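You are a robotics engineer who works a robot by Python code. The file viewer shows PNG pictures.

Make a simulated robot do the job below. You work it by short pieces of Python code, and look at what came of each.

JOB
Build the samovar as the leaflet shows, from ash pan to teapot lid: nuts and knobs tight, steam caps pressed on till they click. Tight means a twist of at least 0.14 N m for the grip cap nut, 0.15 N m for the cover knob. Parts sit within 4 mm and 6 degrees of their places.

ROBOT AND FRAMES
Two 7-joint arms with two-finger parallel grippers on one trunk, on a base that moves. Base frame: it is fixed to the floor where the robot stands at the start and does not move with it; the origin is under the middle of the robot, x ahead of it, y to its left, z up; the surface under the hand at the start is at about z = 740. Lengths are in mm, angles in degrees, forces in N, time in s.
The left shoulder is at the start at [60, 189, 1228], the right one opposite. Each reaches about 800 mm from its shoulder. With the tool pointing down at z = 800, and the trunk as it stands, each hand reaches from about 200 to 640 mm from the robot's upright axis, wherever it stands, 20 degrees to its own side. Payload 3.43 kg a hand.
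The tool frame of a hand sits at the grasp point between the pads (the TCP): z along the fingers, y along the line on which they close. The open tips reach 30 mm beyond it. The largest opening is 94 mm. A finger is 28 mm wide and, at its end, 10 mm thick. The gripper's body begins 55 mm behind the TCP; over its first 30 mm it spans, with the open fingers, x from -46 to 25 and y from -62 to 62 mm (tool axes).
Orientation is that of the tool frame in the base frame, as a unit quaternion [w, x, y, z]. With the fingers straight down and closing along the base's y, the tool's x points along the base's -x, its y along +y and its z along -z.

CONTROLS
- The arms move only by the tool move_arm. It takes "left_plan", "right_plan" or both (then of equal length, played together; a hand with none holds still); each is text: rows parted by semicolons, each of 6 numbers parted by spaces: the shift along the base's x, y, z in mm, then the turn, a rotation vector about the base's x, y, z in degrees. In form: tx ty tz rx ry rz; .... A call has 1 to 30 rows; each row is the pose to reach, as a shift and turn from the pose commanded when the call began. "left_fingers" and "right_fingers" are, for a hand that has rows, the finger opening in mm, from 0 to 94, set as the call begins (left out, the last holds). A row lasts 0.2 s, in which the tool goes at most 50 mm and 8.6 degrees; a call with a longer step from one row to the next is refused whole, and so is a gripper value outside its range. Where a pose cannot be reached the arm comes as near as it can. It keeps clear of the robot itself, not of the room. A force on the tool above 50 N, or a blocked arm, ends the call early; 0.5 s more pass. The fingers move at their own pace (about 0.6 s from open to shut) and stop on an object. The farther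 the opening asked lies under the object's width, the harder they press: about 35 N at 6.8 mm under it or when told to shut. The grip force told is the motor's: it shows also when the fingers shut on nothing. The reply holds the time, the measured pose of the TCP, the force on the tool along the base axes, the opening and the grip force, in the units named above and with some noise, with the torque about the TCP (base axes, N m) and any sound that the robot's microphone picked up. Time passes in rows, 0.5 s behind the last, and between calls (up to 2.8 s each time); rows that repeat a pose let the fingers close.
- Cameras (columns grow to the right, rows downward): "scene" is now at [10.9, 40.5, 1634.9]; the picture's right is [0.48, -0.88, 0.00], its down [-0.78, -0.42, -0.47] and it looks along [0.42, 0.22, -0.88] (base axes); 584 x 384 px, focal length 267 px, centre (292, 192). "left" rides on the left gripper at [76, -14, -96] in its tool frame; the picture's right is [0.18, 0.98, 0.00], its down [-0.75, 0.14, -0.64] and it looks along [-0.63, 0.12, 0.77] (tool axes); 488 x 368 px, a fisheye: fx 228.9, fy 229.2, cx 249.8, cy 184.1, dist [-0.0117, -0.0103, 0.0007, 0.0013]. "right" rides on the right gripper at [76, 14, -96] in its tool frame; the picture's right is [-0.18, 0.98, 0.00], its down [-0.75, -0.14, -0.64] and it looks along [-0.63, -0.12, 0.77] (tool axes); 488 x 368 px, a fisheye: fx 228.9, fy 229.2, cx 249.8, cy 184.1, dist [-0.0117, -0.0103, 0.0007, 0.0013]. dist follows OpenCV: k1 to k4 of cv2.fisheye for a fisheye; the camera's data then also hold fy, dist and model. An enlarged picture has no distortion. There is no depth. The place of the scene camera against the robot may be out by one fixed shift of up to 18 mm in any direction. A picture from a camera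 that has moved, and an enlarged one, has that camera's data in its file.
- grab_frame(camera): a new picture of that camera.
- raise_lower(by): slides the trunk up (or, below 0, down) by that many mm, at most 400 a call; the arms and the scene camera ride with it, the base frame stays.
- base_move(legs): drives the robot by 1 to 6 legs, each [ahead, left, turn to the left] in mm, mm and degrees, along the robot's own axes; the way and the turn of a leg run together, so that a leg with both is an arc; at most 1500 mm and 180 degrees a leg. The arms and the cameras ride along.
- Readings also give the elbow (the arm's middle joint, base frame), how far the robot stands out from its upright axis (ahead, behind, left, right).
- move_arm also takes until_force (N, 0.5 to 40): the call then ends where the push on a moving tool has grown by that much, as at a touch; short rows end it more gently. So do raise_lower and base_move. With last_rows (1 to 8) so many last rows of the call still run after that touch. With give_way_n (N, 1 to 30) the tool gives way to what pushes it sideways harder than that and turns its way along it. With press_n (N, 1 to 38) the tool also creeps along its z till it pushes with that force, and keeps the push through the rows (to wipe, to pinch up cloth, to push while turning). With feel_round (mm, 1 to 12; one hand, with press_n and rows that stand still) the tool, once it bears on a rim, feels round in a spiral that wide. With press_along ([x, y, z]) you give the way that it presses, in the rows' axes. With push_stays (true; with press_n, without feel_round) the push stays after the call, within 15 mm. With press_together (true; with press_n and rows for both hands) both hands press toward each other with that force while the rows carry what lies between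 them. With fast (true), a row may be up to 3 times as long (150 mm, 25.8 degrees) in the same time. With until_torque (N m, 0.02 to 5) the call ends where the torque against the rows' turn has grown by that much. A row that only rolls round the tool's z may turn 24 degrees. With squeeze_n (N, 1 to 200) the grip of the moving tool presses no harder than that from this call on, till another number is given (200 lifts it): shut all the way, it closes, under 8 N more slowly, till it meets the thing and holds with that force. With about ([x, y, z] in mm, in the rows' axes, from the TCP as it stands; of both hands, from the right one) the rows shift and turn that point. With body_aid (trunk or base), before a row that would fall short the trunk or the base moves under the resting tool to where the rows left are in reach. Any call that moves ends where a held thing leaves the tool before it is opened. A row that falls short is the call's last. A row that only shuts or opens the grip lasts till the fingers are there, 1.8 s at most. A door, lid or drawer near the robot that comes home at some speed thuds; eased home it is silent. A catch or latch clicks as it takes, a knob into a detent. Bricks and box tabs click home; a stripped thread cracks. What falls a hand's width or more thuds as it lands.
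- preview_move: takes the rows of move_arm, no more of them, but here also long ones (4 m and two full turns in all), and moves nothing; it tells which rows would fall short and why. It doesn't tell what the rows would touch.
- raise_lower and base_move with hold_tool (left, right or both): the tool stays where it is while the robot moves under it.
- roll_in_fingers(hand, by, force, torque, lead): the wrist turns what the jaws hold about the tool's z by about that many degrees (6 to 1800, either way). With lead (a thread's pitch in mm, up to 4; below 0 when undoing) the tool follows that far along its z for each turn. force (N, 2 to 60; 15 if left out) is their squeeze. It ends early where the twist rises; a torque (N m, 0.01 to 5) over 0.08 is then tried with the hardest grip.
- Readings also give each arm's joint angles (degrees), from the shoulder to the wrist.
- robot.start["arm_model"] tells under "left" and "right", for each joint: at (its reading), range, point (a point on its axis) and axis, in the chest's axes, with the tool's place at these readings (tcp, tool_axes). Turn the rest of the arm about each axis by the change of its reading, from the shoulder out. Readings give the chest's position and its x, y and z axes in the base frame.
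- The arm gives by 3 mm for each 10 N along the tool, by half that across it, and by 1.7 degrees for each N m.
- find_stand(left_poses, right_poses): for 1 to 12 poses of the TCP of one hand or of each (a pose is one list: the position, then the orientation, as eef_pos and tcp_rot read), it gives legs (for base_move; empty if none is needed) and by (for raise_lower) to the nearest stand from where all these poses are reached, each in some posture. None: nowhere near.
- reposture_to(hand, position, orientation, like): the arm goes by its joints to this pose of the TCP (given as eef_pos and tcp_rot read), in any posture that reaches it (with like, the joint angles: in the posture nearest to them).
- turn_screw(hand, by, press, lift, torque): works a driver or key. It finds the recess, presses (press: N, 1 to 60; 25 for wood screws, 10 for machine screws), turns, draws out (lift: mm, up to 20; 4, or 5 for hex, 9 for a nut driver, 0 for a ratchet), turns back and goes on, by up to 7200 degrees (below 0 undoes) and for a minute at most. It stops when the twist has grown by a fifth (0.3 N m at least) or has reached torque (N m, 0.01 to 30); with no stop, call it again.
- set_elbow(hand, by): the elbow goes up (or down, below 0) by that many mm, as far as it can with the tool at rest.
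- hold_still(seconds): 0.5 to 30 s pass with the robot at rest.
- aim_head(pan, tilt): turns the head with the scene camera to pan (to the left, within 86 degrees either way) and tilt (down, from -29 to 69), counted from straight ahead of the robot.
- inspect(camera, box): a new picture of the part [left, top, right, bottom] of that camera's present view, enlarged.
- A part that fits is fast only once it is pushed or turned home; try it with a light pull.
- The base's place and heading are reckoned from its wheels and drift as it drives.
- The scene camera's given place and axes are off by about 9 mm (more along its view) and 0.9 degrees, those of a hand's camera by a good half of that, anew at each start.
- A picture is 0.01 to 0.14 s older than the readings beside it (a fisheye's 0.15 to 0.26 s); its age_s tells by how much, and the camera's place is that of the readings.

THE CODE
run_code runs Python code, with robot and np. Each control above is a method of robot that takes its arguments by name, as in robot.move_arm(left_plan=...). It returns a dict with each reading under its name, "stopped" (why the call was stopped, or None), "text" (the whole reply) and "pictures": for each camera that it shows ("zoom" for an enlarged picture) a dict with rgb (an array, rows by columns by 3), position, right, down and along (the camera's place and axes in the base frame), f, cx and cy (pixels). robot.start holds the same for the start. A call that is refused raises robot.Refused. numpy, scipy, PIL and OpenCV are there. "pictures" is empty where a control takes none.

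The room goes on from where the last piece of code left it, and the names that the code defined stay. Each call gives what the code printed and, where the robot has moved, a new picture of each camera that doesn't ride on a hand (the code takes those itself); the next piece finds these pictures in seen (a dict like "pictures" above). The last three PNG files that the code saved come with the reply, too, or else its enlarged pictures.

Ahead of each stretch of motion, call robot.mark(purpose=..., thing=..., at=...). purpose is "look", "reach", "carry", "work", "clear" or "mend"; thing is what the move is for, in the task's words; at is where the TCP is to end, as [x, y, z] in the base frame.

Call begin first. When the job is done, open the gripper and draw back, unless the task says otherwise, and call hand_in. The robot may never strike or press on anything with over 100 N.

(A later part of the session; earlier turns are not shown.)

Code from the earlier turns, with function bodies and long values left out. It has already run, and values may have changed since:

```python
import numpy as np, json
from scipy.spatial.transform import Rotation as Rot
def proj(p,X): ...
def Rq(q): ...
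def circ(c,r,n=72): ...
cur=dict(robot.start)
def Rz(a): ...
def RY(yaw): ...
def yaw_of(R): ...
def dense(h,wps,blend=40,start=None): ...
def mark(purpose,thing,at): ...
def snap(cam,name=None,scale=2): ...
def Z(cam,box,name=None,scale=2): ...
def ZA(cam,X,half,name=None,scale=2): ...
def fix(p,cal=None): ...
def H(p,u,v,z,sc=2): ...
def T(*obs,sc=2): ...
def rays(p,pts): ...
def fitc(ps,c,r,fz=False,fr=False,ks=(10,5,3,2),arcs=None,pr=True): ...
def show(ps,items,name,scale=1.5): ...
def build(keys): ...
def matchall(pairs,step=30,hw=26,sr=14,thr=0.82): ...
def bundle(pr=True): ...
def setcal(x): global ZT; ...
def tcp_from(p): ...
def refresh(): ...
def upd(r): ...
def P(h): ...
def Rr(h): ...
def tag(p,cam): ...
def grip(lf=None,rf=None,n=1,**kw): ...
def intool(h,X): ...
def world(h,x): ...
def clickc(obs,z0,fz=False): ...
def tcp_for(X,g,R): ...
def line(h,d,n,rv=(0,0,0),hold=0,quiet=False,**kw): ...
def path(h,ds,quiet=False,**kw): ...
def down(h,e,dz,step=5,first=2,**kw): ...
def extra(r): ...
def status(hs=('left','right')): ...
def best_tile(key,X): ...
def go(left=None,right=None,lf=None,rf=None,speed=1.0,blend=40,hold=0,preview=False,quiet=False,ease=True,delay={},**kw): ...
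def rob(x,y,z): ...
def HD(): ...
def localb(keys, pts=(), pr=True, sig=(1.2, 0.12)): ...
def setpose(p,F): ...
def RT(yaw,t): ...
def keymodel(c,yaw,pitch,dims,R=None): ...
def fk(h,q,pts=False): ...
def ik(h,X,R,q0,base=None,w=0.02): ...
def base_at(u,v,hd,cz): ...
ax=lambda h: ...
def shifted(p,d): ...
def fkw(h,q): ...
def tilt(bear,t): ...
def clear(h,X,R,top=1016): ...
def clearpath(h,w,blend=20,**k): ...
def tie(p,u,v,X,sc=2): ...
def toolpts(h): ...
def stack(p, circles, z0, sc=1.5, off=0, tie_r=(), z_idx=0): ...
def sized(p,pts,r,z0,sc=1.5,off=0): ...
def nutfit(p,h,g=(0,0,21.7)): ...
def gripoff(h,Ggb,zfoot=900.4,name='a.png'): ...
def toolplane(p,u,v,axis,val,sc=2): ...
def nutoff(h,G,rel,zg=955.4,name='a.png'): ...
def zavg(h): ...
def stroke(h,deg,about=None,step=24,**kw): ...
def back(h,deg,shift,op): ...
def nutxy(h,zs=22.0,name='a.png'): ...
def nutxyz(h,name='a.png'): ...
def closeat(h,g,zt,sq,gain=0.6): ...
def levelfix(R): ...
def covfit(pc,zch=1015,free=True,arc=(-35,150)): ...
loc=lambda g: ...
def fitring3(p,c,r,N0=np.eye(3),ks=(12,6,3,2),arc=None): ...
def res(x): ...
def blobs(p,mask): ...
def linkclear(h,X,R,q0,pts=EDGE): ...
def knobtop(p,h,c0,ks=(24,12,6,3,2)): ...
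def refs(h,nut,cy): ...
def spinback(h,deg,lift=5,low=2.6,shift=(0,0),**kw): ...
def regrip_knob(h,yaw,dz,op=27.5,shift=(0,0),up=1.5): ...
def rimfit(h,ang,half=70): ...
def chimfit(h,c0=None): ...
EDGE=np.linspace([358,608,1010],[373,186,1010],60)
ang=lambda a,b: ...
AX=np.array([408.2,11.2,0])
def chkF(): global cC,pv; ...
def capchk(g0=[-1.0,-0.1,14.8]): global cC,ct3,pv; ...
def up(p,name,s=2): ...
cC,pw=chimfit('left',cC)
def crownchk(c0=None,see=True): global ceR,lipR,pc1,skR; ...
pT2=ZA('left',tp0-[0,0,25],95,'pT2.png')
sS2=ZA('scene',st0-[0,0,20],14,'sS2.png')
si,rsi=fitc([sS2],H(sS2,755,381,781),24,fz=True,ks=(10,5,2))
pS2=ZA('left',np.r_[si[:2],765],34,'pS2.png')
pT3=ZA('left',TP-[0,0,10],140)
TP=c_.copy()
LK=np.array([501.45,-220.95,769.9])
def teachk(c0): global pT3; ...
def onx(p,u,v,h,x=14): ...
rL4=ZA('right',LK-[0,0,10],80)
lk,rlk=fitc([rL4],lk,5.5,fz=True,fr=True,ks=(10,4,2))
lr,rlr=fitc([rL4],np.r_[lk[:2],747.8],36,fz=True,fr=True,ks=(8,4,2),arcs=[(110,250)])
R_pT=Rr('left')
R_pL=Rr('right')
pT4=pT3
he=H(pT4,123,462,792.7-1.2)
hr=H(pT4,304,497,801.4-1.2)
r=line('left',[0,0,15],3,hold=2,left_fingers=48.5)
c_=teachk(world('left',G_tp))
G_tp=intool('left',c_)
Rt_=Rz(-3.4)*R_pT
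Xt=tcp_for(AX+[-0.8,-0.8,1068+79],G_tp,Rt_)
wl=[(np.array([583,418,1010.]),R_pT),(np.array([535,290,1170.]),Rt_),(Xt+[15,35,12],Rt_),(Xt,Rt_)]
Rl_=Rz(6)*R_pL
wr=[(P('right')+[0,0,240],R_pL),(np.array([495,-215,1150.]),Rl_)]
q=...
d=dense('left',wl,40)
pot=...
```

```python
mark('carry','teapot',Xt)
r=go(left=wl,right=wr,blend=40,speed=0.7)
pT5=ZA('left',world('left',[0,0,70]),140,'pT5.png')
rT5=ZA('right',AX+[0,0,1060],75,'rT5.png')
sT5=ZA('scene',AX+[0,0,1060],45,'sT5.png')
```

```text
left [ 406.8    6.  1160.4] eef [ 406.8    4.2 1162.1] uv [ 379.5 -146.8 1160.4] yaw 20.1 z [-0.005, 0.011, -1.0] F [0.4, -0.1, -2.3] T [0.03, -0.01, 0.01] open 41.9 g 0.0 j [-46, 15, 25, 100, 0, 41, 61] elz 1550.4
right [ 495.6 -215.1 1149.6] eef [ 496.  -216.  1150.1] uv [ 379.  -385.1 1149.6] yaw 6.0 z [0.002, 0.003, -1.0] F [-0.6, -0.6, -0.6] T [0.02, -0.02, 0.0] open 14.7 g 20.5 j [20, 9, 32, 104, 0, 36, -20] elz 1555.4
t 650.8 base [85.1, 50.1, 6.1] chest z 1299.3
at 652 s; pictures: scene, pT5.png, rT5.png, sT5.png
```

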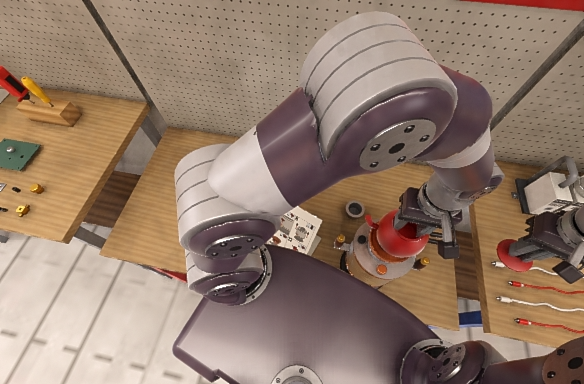

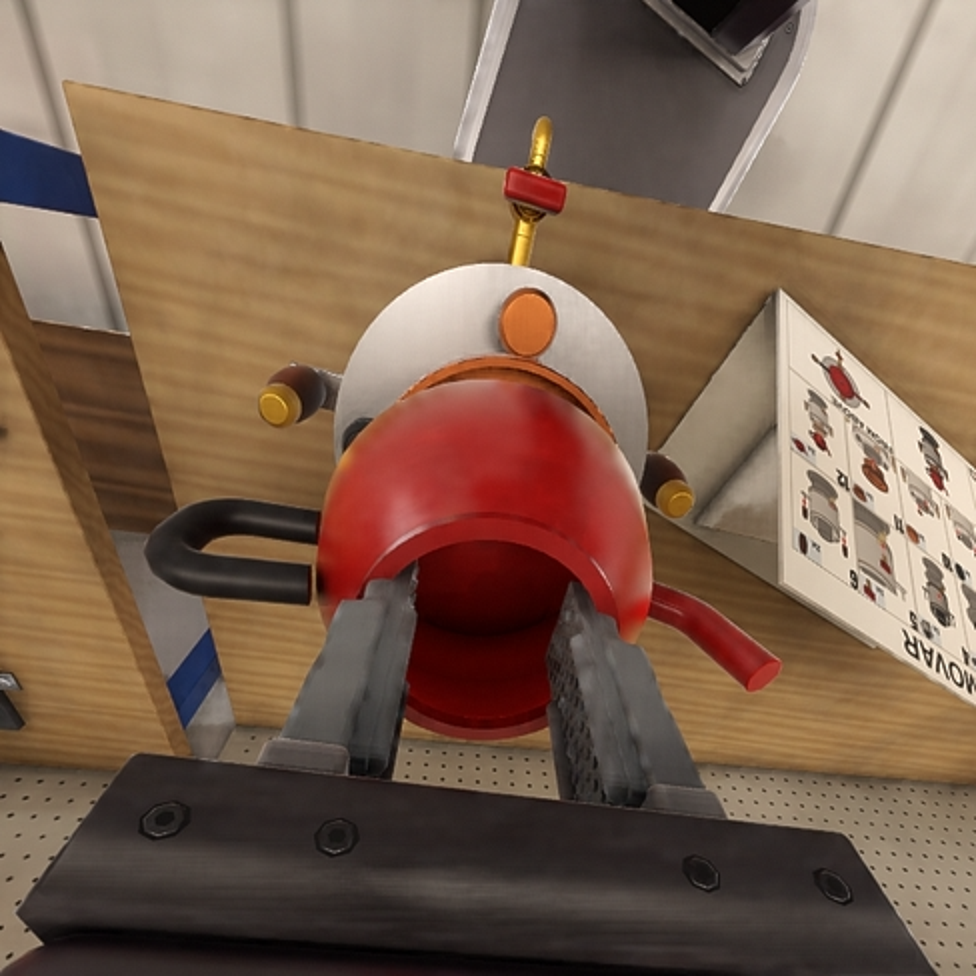

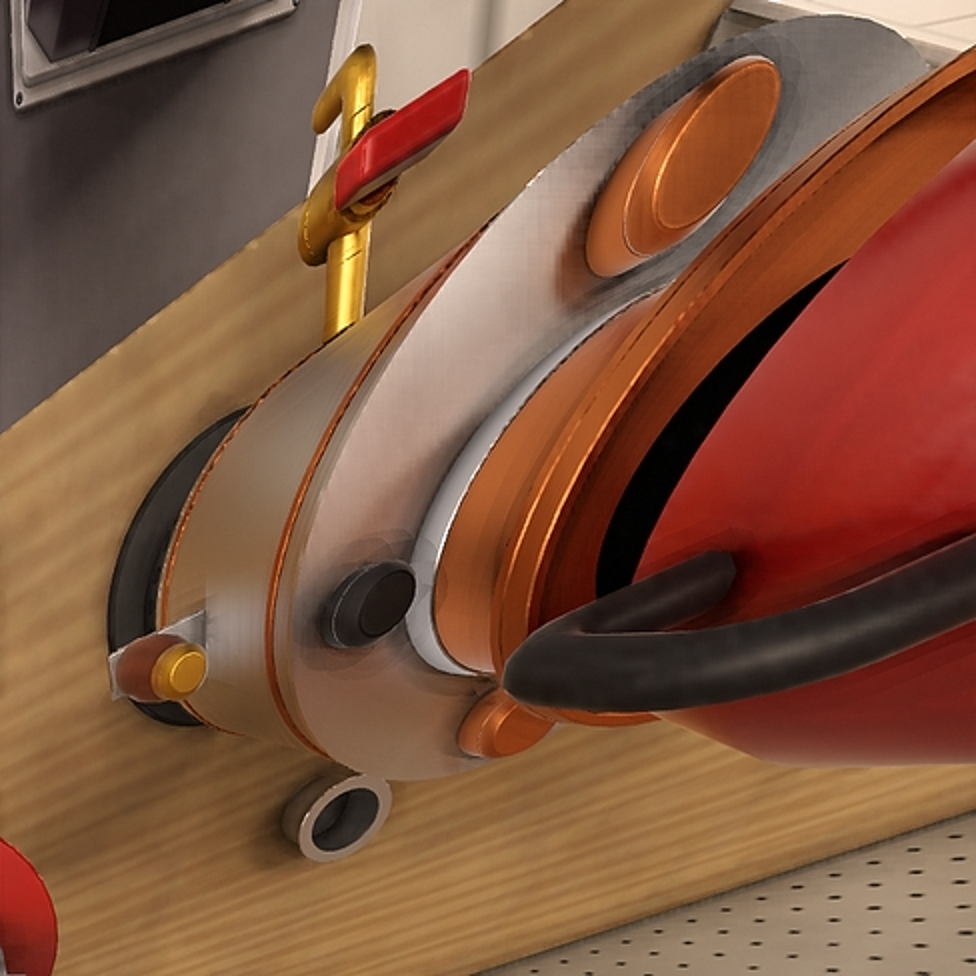

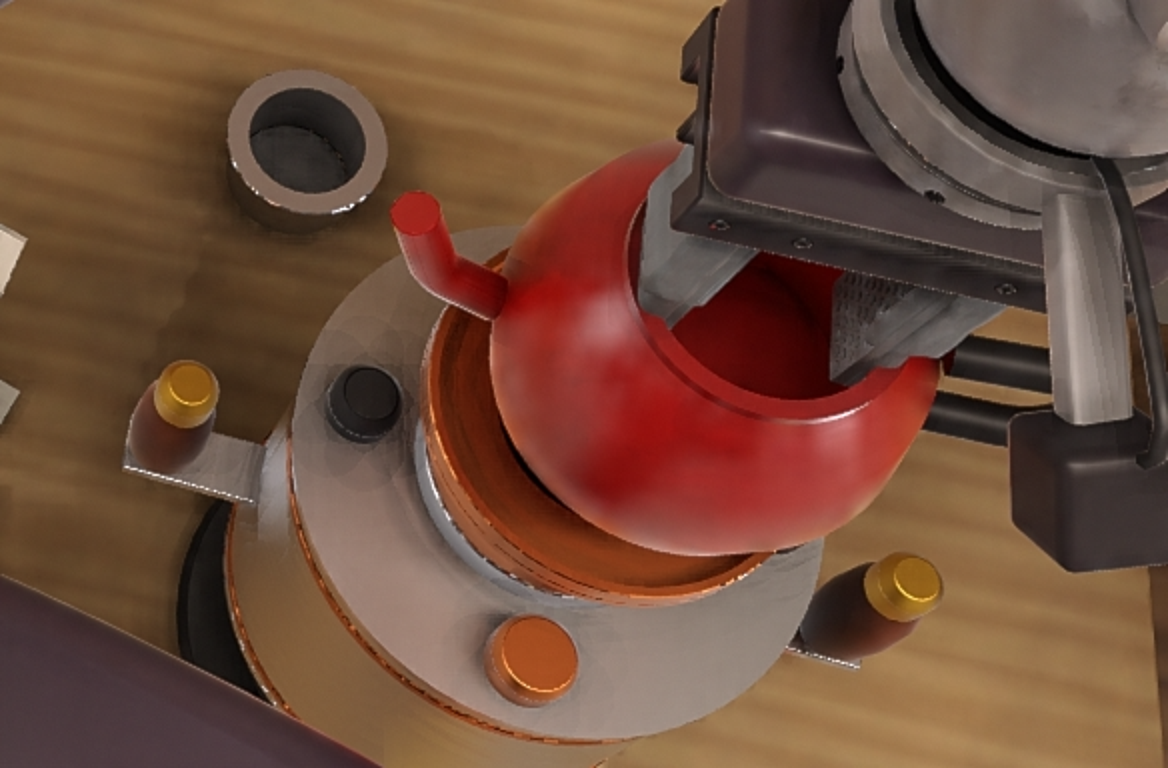

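```python
def potchk(c0=None):
    global pw
    c_=teachk(world('left',G_tp))
    pw=ZA('left',AX+[-20,0,1000],85); cy=yaw_of(Rr('left'))+180
    c0=AX+[0,0,983] if c0 is None else c0
    ce,_=fitc([pw],c0,82.7,fz=True,fr=True,ks=(20,10,5),arcs=[(cy-85,cy+85)],pr=False)
    ce,_=fitc([pw],ce,82.7,fr=True,ks=(3,2),arcs=[(cy-85,cy+85)])
    lp,_=fitc([pw],ce+[0,0,64.6],55.3,fz=True,fr=True,ks=(5,3,2),arcs=[(cy-35,cy+45)])
    bot=c_+(Rr('left')*R_pT.inv()).apply([0,0,-79])
    print('mouth',c_,'bottom',bot,'e',(ce-bot).round(2),'lip-rim',(lp-ce).round(2))
    show([pw],[circ(ce,82.7,150),circ(lp,55.3,120),circ(bot,45,60)],'o.png',2)
    return ce,c_,bot
ce,c_,bot=potchk()
# in-tool rays of pot features, now and at the pick
def toolray(p,u,v):
    O,d=rays(p,[(u/2,v/2)]); return p['R'].inv().apply(d[0])
for nm_,a_,b_ in (('spout',(798,597),(763,672)),('handle',(123,462),(146,552)),('root',(304,497),(310,584))):
    print(nm_,np.degrees(toolray(pT4,*a_)-toolray(pT5,*b_)).round(2))
nL_=H(pT5,677,499,971); nR_=H(pT5,276,406,971); spt=H(pT5,763,672,c_[2]-10.6); hr=H(pT5,310,584,c_[2]-19.2)
print('handle line',ang(nL_,nR_),'spout line',ang(spt,hr),ang(spt,c_),ang(c_,hr))
lf_=Z('left',(lambda c:[c[0]-32,c[1]-32,c[0]+32,c[1]+32])(proj(snap('left'),H(pT5,842,382,790))[0]),'lf.png')
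```

```text
circle [407.87, 6.4, 1148.64] r 30.65 n 90 inl 0.99 med 0.01
mouth in tool [-1.1 -0.1 11.7]
circle [405.21, 11.23, 982.42] r 82.70 n 90 inl 1.00 med 0.00
circle [404.91, 10.89, 1047.02] r 55.30 n 90 inl 1.00 med 0.07
mouth [ 407.9    6.4 1148.6] bottom [ 407.7    6.7 1069.6] e [ -2.5   4.5 -87.2] lip-rim [-0.3 -0.3 64.6]
spout [-0.2  0.1 -0.2]
handle [ 0.  -0.1 -0. ]
root [0.1 0.1 0. ]
handle line 108.50980845222655 spout line 109.71627870728341 109.3420413352988 110.36513964684383
at 655 s; pictures: o.png, lf.png
```

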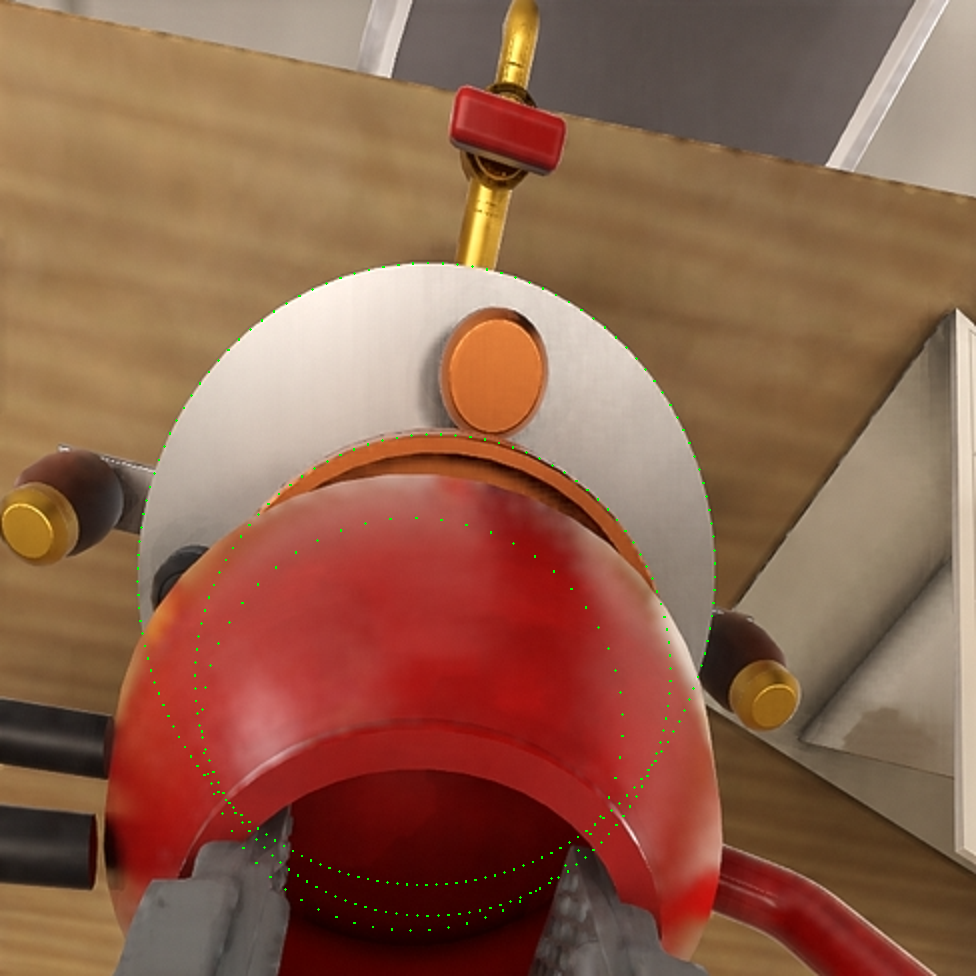

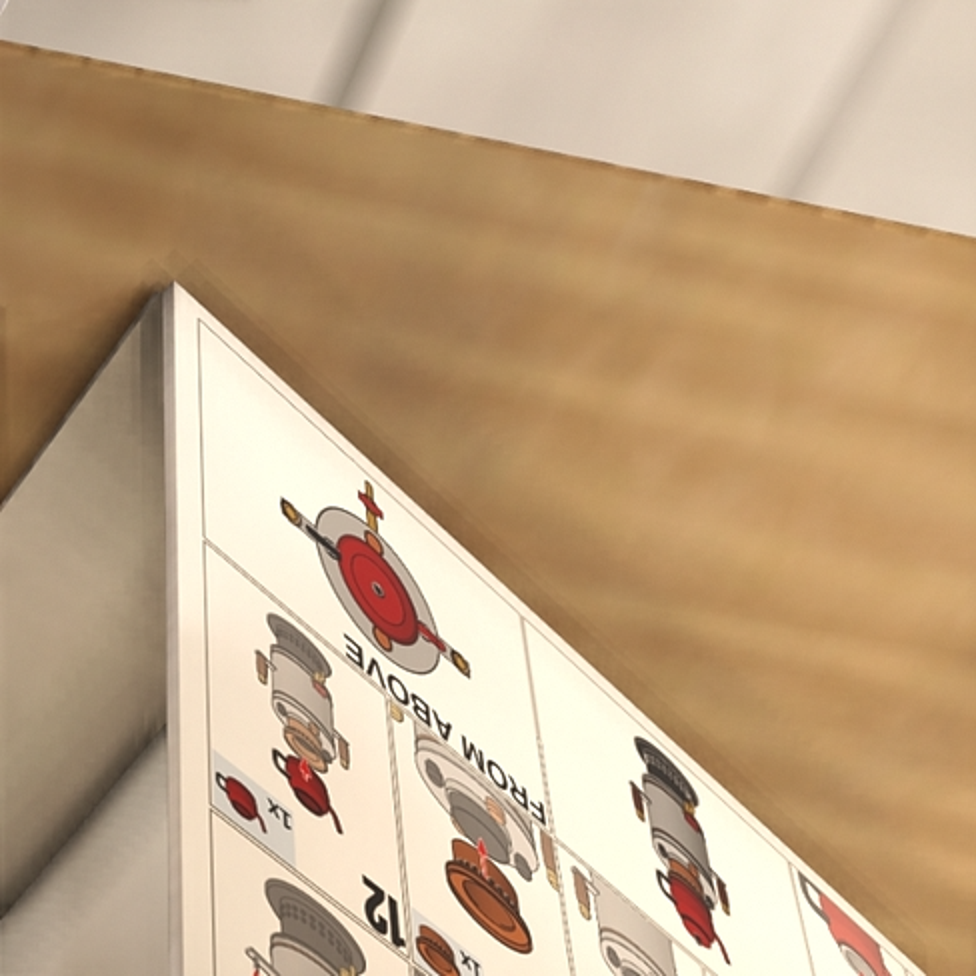

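```python
e=(ce-bot)[:2]
down('left',e*0.8,19,step=6.4,first=3)
ce,c_,bot=potchk(ce)
```

```text
left [ 405.2    9.3 1141.6] eef [ 404.1    8.4 1141.9] uv [ 379.2 -143.2 1141.6] yaw 20.2 z [-0.004, 0.009, -1.0] F [0.0, 0.9, -2.3] T [0.02, -0.02, -0.01] open 41.9 g 0.0 j [-46, 16, 27, 101, 0, 37, 61] elz 1544.5
t 658.4 base [85.1, 50.1, 6.1] chest z 1299.3
circle [406.62, 9.7, 1129.8] r 30.65 n 90 inl 1.00 med 0.10
mouth in tool [-1.5 -0.2 11.8]
circle [406.3, 10.44, 983.48] r 82.70 n 90 inl 1.00 med 0.02
circle [405.96, 10.13, 1048.08] r 55.30 n 90 inl 1.00 med 0.07
mouth [ 406.6    9.7 1129.8] bottom [ 406.6    9.9 1050.8] e [ -0.3   0.5 -67.3] lip-rim [-0.3 -0.3 64.6]
at 659 s; pictures: scene, o.png
```

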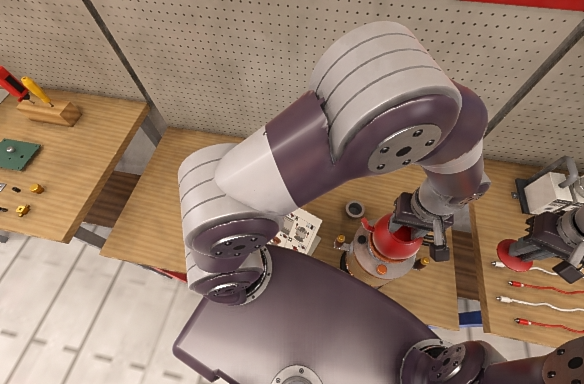

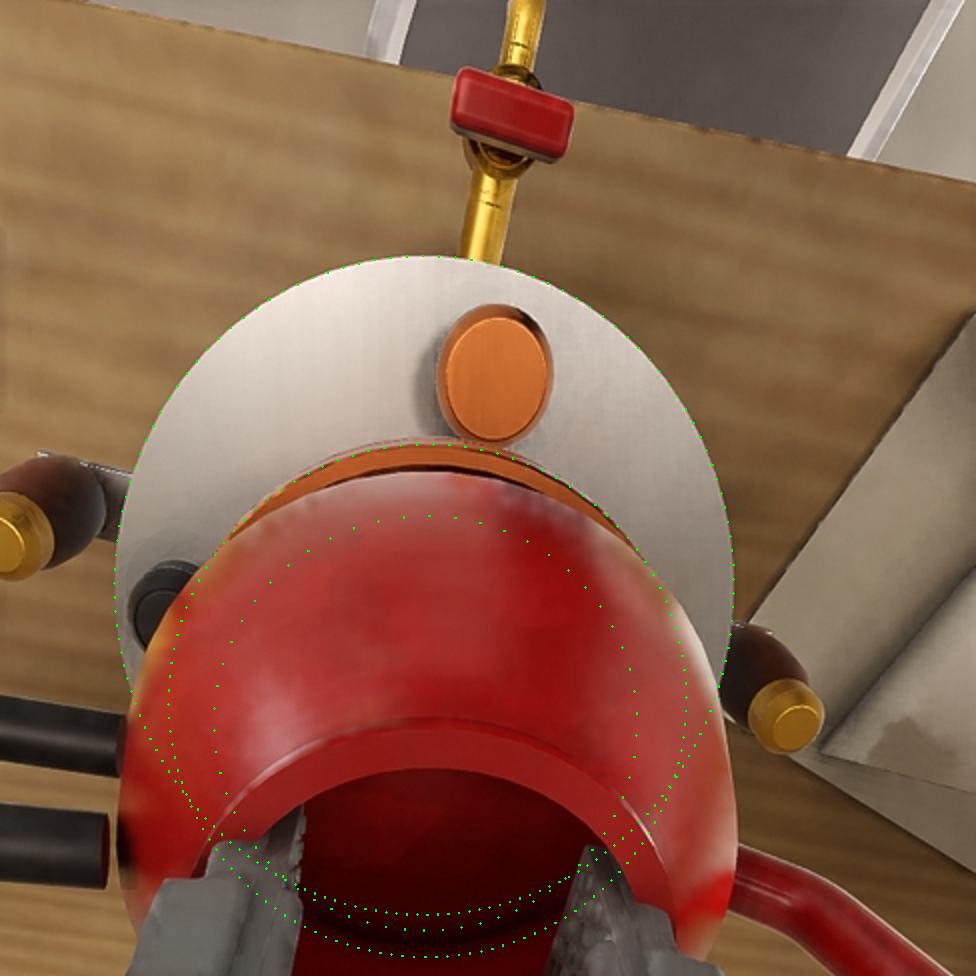

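```python
r=down('left',[-0.4,0.3],18,step=2,first=2,until_force=4)
ce,c_,bot=potchk(ce)
print('mouth above cover',c_[2]-ce[2])
rT6=ZA('right',AX+[0,0,1060],75,'rT6.png')
```

```text
>> stopped in row 7 (left hand): the force on the tool changed by as much as was asked; the commanded pose now lies on the row's line, as far along as the tool got
left [ 403.3   12.1 1132.7] eef [ 404.1   10.7 1133.2] uv [ 378.4 -139.9 1132.7] yaw 20.1 z [-0.003, 0.008, -1.0] F [-0.1, 1.0, 0.3] T [-0.03, -0.02, 0.02] open 41.9 g 0.0 j [-46, 17, 28, 101, 0, 35, 61] elz 1543.1
t 662.7 base [85.1, 50.1, 6.1] chest z 1299.3
circle [404.37, 12.48, 1121.15] r 30.65 n 90 inl 1.00 med 0.01
mouth in tool [-1.1 -0.1 11.6]
circle [404.36, 11.46, 984.42] r 82.70 n 90 inl 1.00 med 0.03
circle [404.03, 11.15, 1049.02] r 55.30 n 90 inl 0.98 med 0.07
mouth [ 404.4   12.5 1121.2] bottom [ 404.5   12.6 1042.2] e [ -0.1  -1.1 -57.7] lip-rim [-0.3 -0.3 64.6]
mouth above cover 136.73447617136208
at 664 s; pictures: scene, o.png, rT6.png
```

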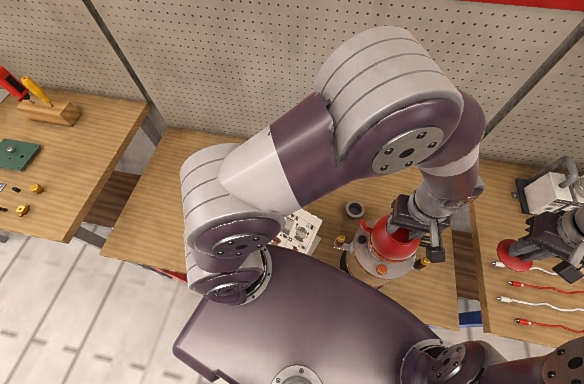

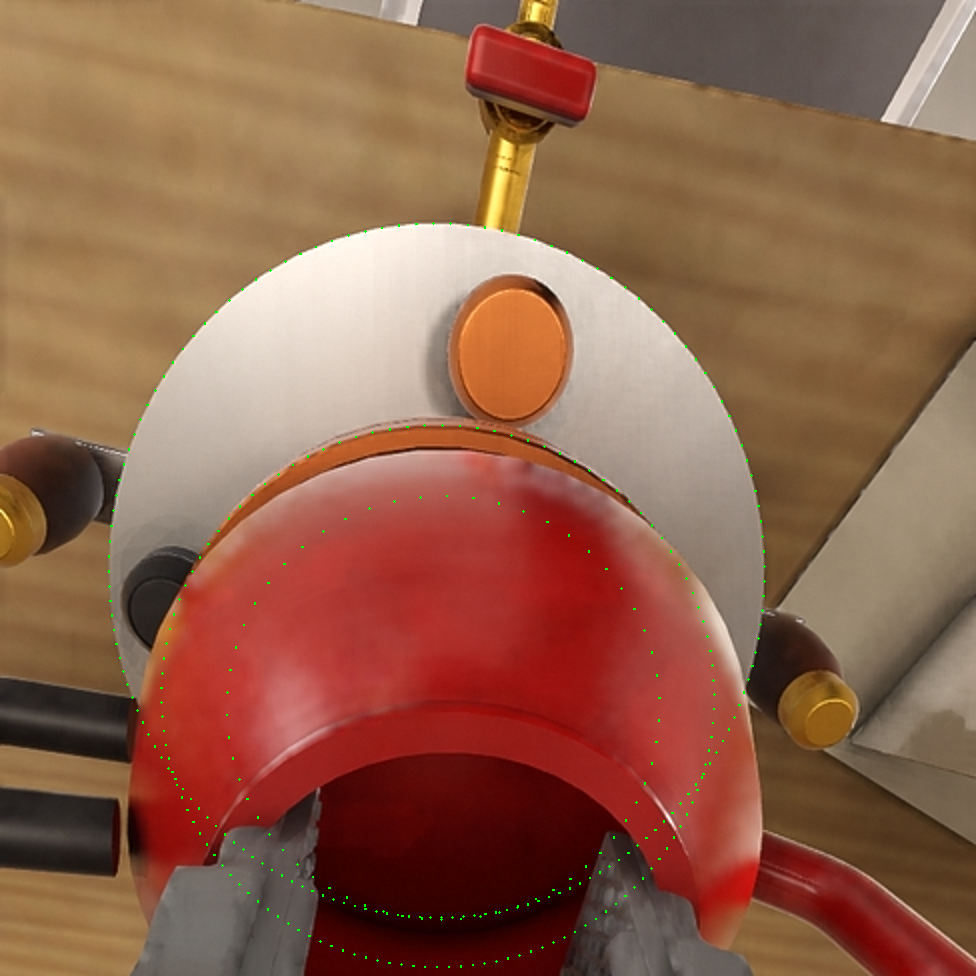

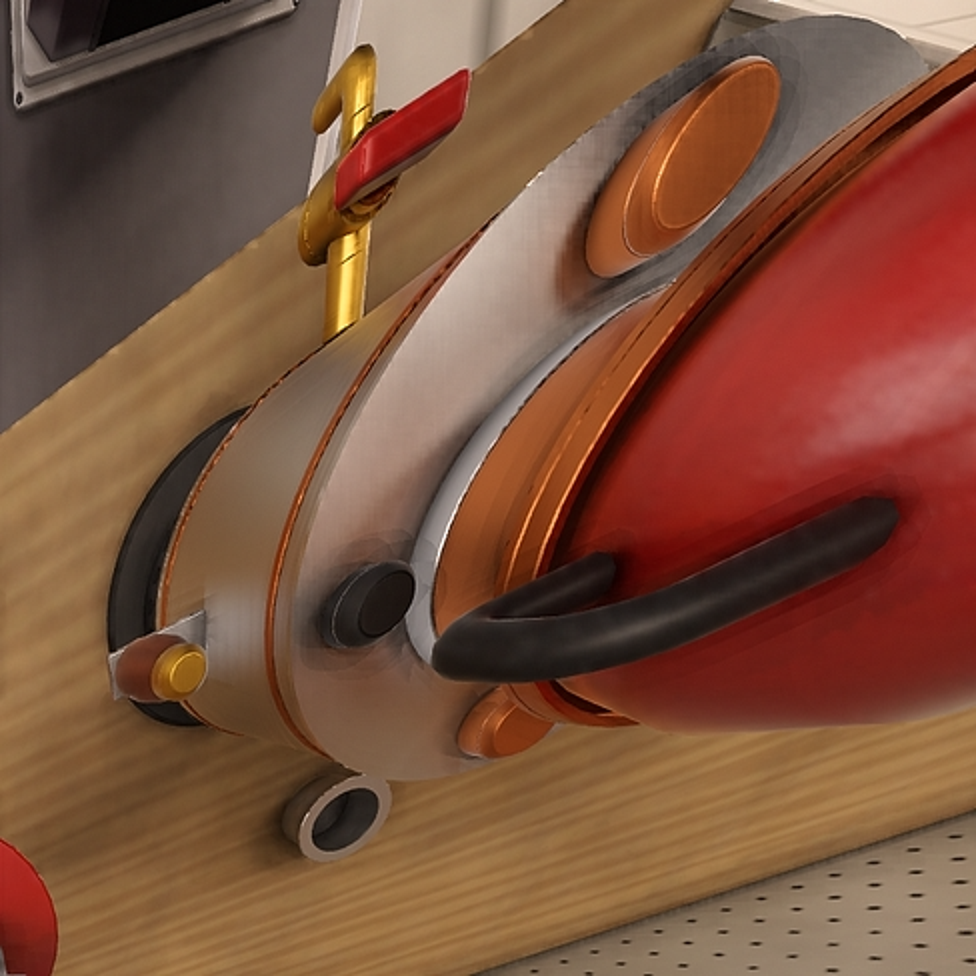

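```python
rS3=ZA('right',np.r_[si[:2],770],20)
sS3=ZA('scene',np.r_[si[:2],770],14)
a,ra_=fitc([sS3],si,25.3,fz=True,ks=(6,3,2))
for z in (775,778,781,784,787):
    O=fix(sS3)['position']; A=O+(a-O)*(z-O[2])/(a[2]-O[2])
    b1,r1_=fitc([rS3],A,25.3,fz=True,fr=True,ks=(14,6,3,2),pr=False)
    b2,r2_=fitc([pS2],A,25.3,fz=True,fr=True,ks=(25,12,5,2),pr=False)
    print(z,A.round(1),b1.round(1),b2.round(1))
xs3=stack(sS2,[[(570,365),(610,255),(735,212),(870,262),(940,380),(900,510),(775,551),(640,505)],[(500,470),(520,570),(590,650),(715,685),(820,660),(865,622)]],781,sc=2)
show([rS3],[circ(b1,25.3,60),circ(b1,34.7,60)],'o.png',2); show([pS2],[circ(b2,25.3,60),circ(b2,34.7,60)],'o2.png',2)
```

```text
circle [566.49, 140.64, 781.0] r 25.30 n 90 inl 1.00 med 0.01
775 [569.5 141.  775. ] [567.9 142.4 775. ] [568.1 134.6 775. ]
778 [568.  140.8 778. ] [566.7 140.3 778. ] [567.3 137.2 778. ]
781 [566.5 140.6 781. ] [565.6 138.2 781. ] [566.5 139.9 781. ]
784 [565.  140.5 784. ] [564.7 135.9 784. ] [565.9 142.7 784. ]
787 [563.4 140.3 787. ] [563.2 142.5 787. ] [565.  145.5 787. ]
stack [566.45, 140.64, 781.0, 25.33, 739.51, 28.01] err 0.7
at 666 s; pictures: o.png, o2.png
```

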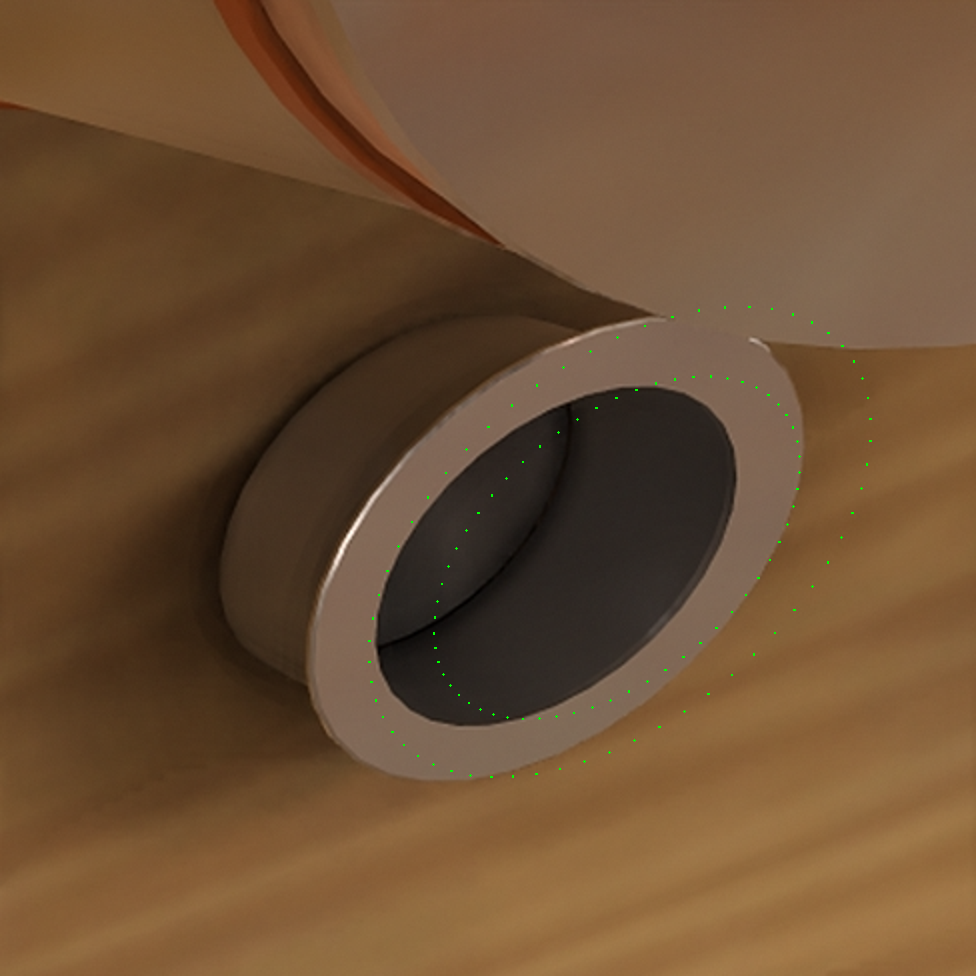

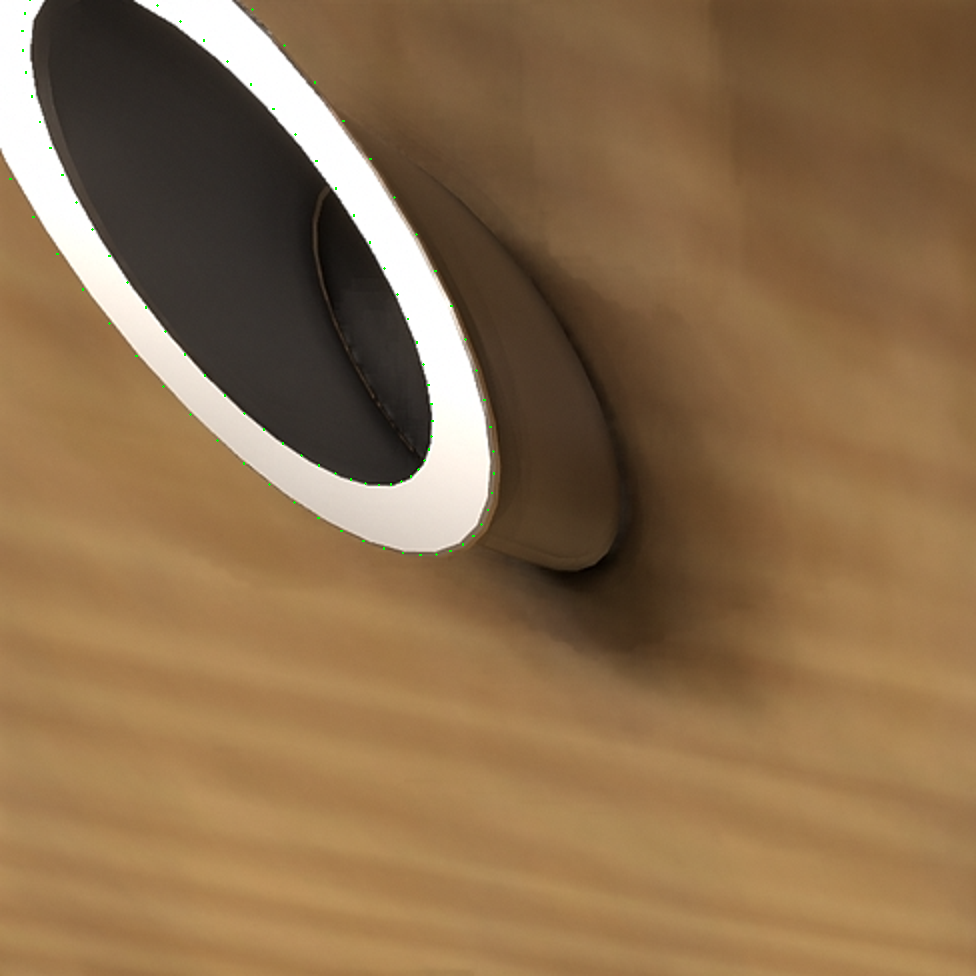

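```python
ST=np.array([566.5,139.5,780.3])
y0=yaw_of(Rr('left'))
wl=[(P('left')+[0,0,48],RY(y0)),(np.array([545,125,1170.]),0),(np.r_[ST[:2],1020],-15),(ST+[0,0,45],-15)]
q=np.array(cur['left_joint angles'])
for X,y in wl+[(ST+[0,0,14],-15)]:
    R_=y if isinstance(y,Rot) else RY(y)
    o=linkclear('left',X,R_,q); q=np.array(o[0],float); print(o)
d=dense('left',wl,30)
sam=np.vstack([circ(AX+[0,0,z],r_,36) for z,r_ in ((1121,36),(1100,50),(1080,55),(1047,56),(983,83),(900,80),(830,80))]+[[[378,95,1110],[371,121,971],[440,-82,1095]]])
tpn=toolpts('left')
print([int(np.linalg.norm((d[0][i]+d[1][i].apply(tpn))[:,None]-sam[None],axis=2).min()) for i in range(0,600,30)])
go(left=wl,blend=30,delay={'left':3},preview=True)
```

```text
([-46, 12, 24, 102, 0, 42, 59], np.float64(0.0), 'link', 311, 'tool', 197, [[243, 143, 1563], [403, 12, 1386]])
([-22, 27, 19, 85, 0, 49, 15], np.float64(0.0), 'link', 311, 'tool', 206, [[327, 185, 1527], [545, 125, 1375]])
([-19, 46, 24, 76, 0, 34, -2], np.float64(0.0), 'link', 243, 'tool', 132, [[392, 180, 1431], [567, 139, 1225]])
([-19, 81, 20, 53, 0, 26, -2], np.float64(0.0), 'link', 188, 'tool', 100, [[422, 173, 1259], [567, 139, 1030]])
([-19, 89, 17, 47, 0, 27, -2], np.float64(0.0), 'link', 172, 'tool', 119, [[417, 174, 1225], [567, 139, 999]])
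[8, 9, 25, 29, 26, 38, 60, 80, 95, 99, 98, 88, 81, 80, 76, 67, 55, 51, 49, 48]
17 every row is in reach
at 668 s; pictures: scene
```

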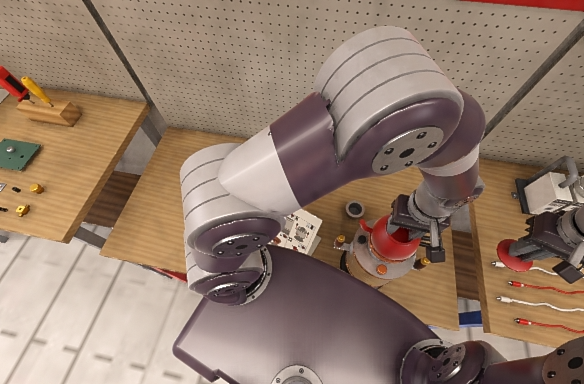

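```python
mark('clear','teapot',wl[0][0])
r=path('left',[[0,0,0],[0,0,12],[0,0,40]],left_fingers=12)
pT7=ZA('left',AX+[0,0,1100],120)
mark('reach','strainer',ST+[0,0,45])
r=go(left=[(np.array([470,65,1182.]),10)]+wl[1:],blend=30,speed=0.9)
def strchk(c0):
    global pS4
    pS4=ZA('left',c0-[0,0,8],100); cy=yaw_of(Rr('left'))+180
    c1,_=fitc([pS4],c0,34.7,fz=True,fr=True,ks=(30,15,8,3),arcs=[(cy-60,cy+60)],pr=False)
    c2,_=fitc([pS4],c0,25.3,fz=True,fr=True,ks=(30,15,8,3),arcs=[(cy-60,cy+60)],pr=False)
    c1,_=fitc([pS4],c1,34.7,fr=True,ks=(3,2),arcs=[(cy-75,cy+75)]); c2,_=fitc([pS4],c2,25.3,fr=True,ks=(3,2),arcs=[(cy-75,cy+75)])
    print('in tool',intool('left',c1),intool('left',c2))
    show([pS4],[circ(c1,34.7,90),circ(c2,25.3,60)],'o.png',2); return c1,c2
c1,c2=strchk(ST)
sT7=ZA('scene',AX+[0,0,1060],45,'sT7.png')
```

```text
left [ 403.8   10.6 1169.7] eef [ 403.9   10.8 1170.7] uv [ 378.4 -141.4 1169.7] yaw 19.6 z [-0.003, 0.01, -1.0] F [-0.2, 0.0, 0.3] T [-0.01, -0.05, 0.0] open 11.6 g 0.1 j [-46, 13, 25, 101, 0, 42, 60] elz 1557.6
t 670.1 base [85.1, 50.1, 6.1] chest z 1299.3
left [567.  138.8 826.9] eef [568.9 138.2 826.8] uv [577.7 -83.7 826.9] yaw -14.8 z [-0.003, -0.0, -1.0] F [0.6, -0.7, 0.3] T [0.0, -0.02, -0.03] open 11.6 g 0.0 j [-19, 80, 23, 52, 0, 26, -1] elz 1261.9
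t 673.8 base [85.1, 50.1, 6.1] chest z 1299.2
circle [565.44, 139.54, 782.24] r 34.70 n 86 inl 0.90 med 0.08
circle [565.62, 139.53, 782.61] r 25.30 n 90 inl 1.00 med 0.06
in tool [ 1.6  0.3 44.7] [ 1.4  0.4 44.3]
at 674 s; pictures: scene, o.png, sT7.png
```

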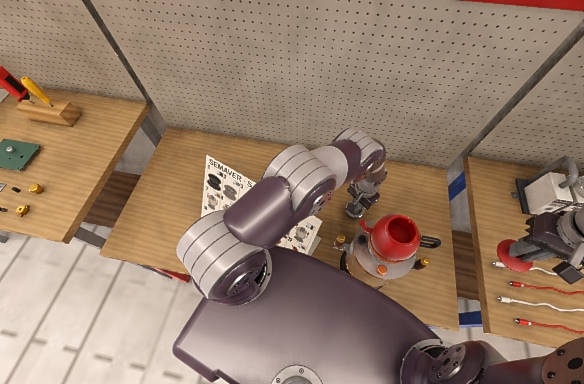

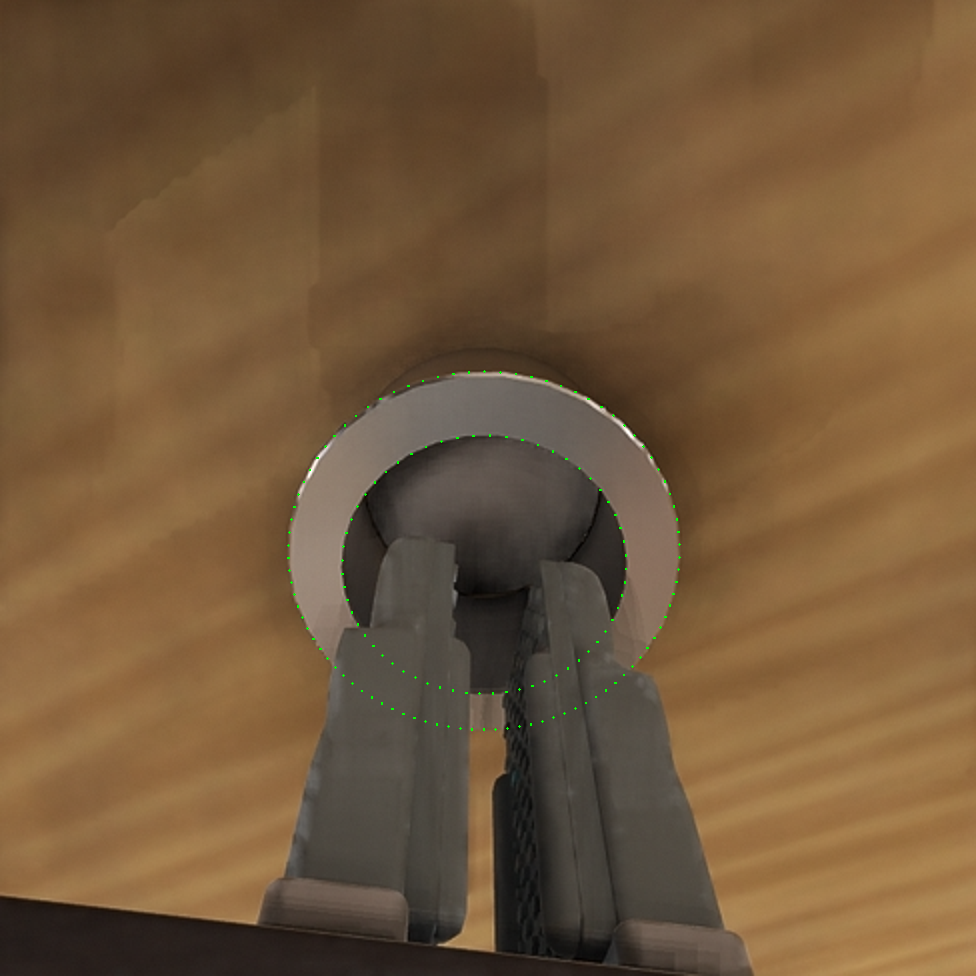

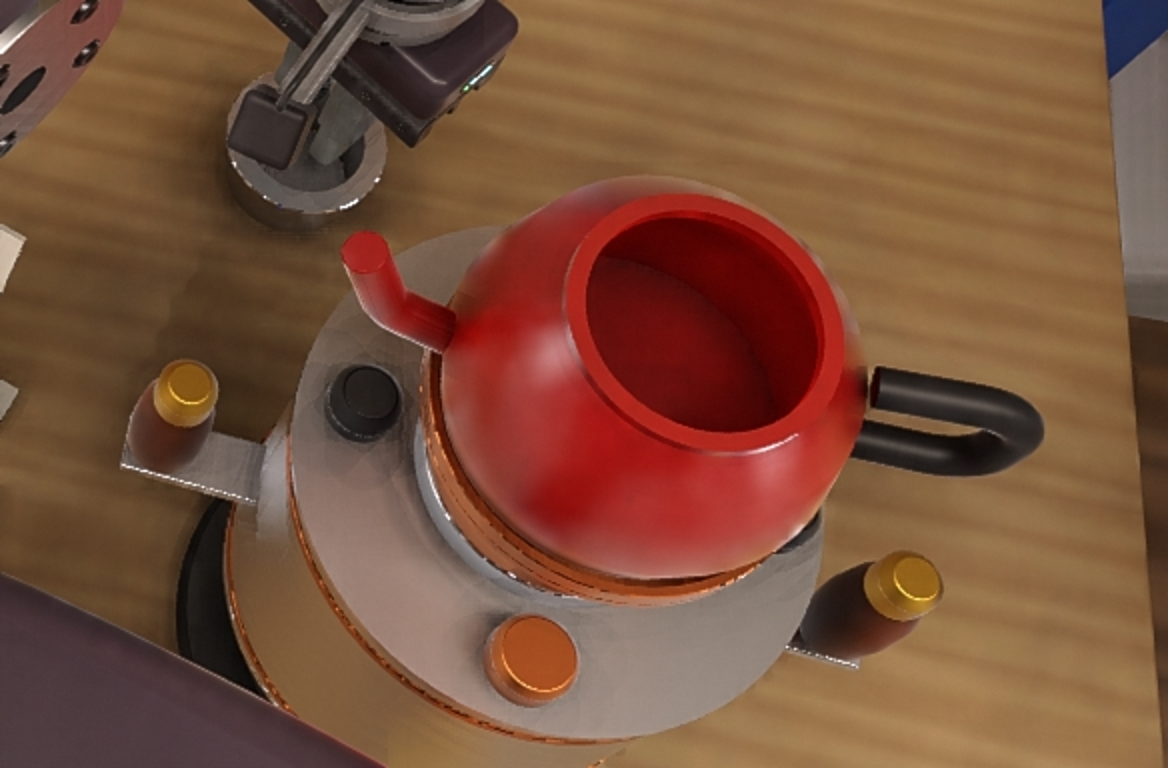

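```python
e=(c2-P('left'))[:2]*0.7
mark('reach','strainer',c2+[0,0,13.5])
r=down('left',e,31,step=5.2,first=2,until_force=4)
c1,c2=strchk(c2)
```

```text
left [565.4 142.4 796.2] eef [568.4 141.  796.8] uv [577.6 -79.7 796.2] yaw -14.7 z [-0.003, 0.0, -1.0] F [-0.1, -0.3, -0.6] T [-0.02, 0.02, 0.04] open 11.6 g 0.1 j [-19, 87, 20, 46, 0, 27, -2] elz 1227.8
t 675.5 base [85.1, 50.1, 6.1] chest z 1299.2
circle [563.57, 141.78, 779.36] r 34.70 n 77 inl 1.00 med 0.05
circle [563.79, 141.8, 779.69] r 25.30 n 90 inl 1.00 med 0.04
in tool [ 1.5 -1.1 16.8] [ 1.3 -1.  16.5]
at 676 s; pictures: scene, o.png
```

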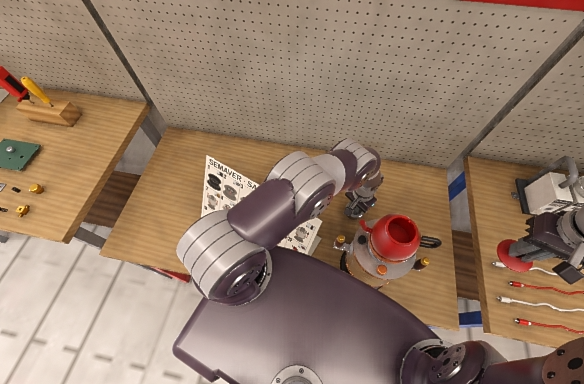

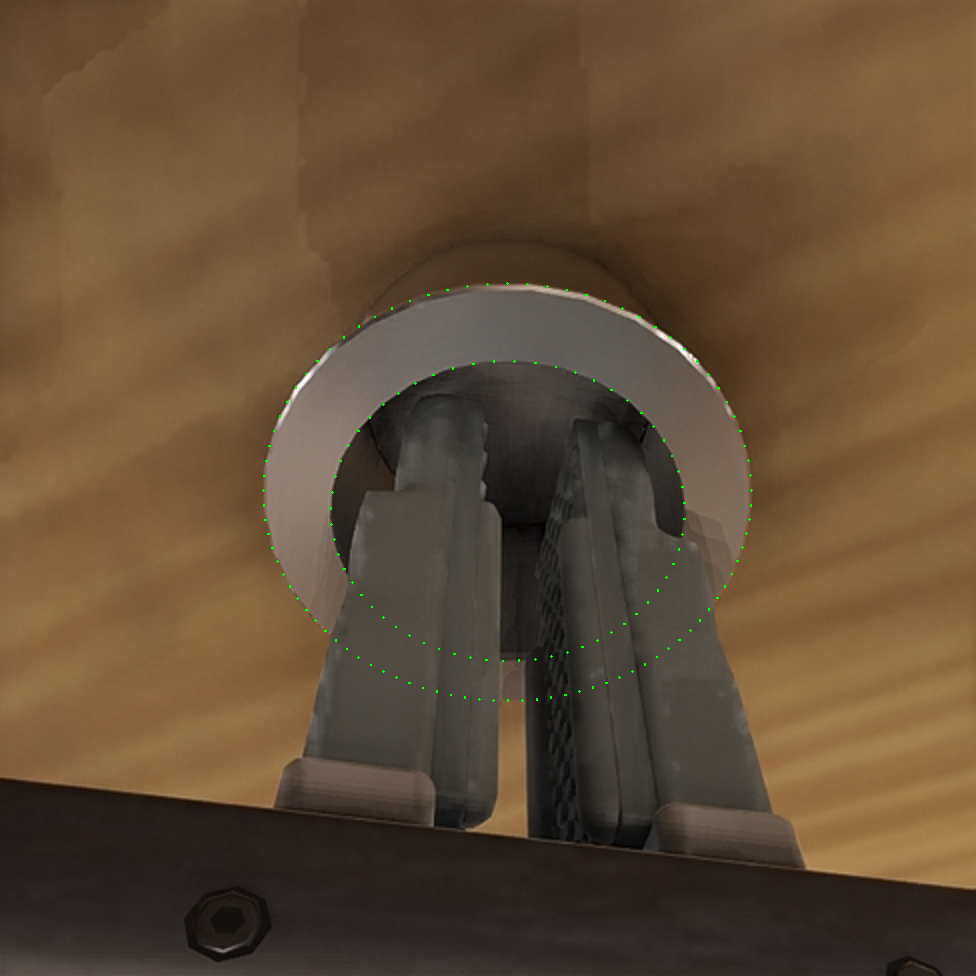

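```python
r=grip(lf=33.5)
c1,c2=strchk(c2)
R_pS=Rr('left'); G_st=intool('left',c2); pS5=pS4
bt,rbt=fitc([pS4],c2-[0,0,40],28.2,fz=True,fr=True,ks=(8,4,2),arcs=[(165-35,165+35)]); print(bt-c2)
mark('carry','strainer',tcp_for([406.5,11.5,1122],G_st,R_pS))
r=line('left',[0,0,15],2)
c1,c2=strchk(world('left',G_st))
bt2,rbt=fitc([pS4],c2+(bt-world('left',G_st)+[0,0,15])*[1,1,0]-[0,0,40],28.2,fz=True,fr=True,ks=(8,4,2),arcs=[(165-35,165+35)]); print(bt2-c2)
```

```text
left [565.2 142.2 796.3] eef [568.3 140.9 797. ] uv [577.3 -79.9 796.3] yaw -14.7 z [-0.004, 0.001, -1.0] F [-0.4, 0.0, -0.3] T [-0.01, -0.01, 0.01] open 26.6 g 0.1 j [-19, 87, 20, 46, 0, 27, -1] elz 1227.8
t 680.7 base [85.1, 50.1, 6.1] chest z 1299.2
circle [564.49, 142.62, 781.23] r 34.70 n 82 inl 1.00 med 0.05
circle [564.73, 142.64, 781.6] r 25.30 n 77 inl 1.00 med 0.04
in tool [ 0.7  0.2 15.1] [ 0.5  0.3 14.7]
circle [564.84, 142.87, 741.6] r 28.20 n 90 inl 1.00 med 0.08
[  0.1   0.2 -40. ]
left [564.8 141.2 809.6] eef [564.8 139.9 812.1] uv [576.5 -80.7 809.6] yaw -14.7 z [-0.005, 0.001, -1.0] F [-0.1, 0.4, -0.4] T [0.02, 0.03, -0.02] open 26.6 g 0.0 j [-19, 82, 22, 50, 0, 26, -1] elz 1244.6
t 681.6 base [85.1, 50.1, 6.1] chest z 1299.2
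circle [564.17, 141.59, 794.4] r 34.70 n 84 inl 1.00 med 0.06
circle [564.32, 141.69, 795.02] r 25.30 n 79 inl 1.00 med 0.06
in tool [ 0.6  0.2 15.2] [ 0.5  0.4 14.6]
circle [563.89, 141.67, 755.02] r 28.20 n 77 inl 0.95 med 0.06
[ -0.4  -0.  -40. ]
at 682 s; pictures: scene, o.png
```

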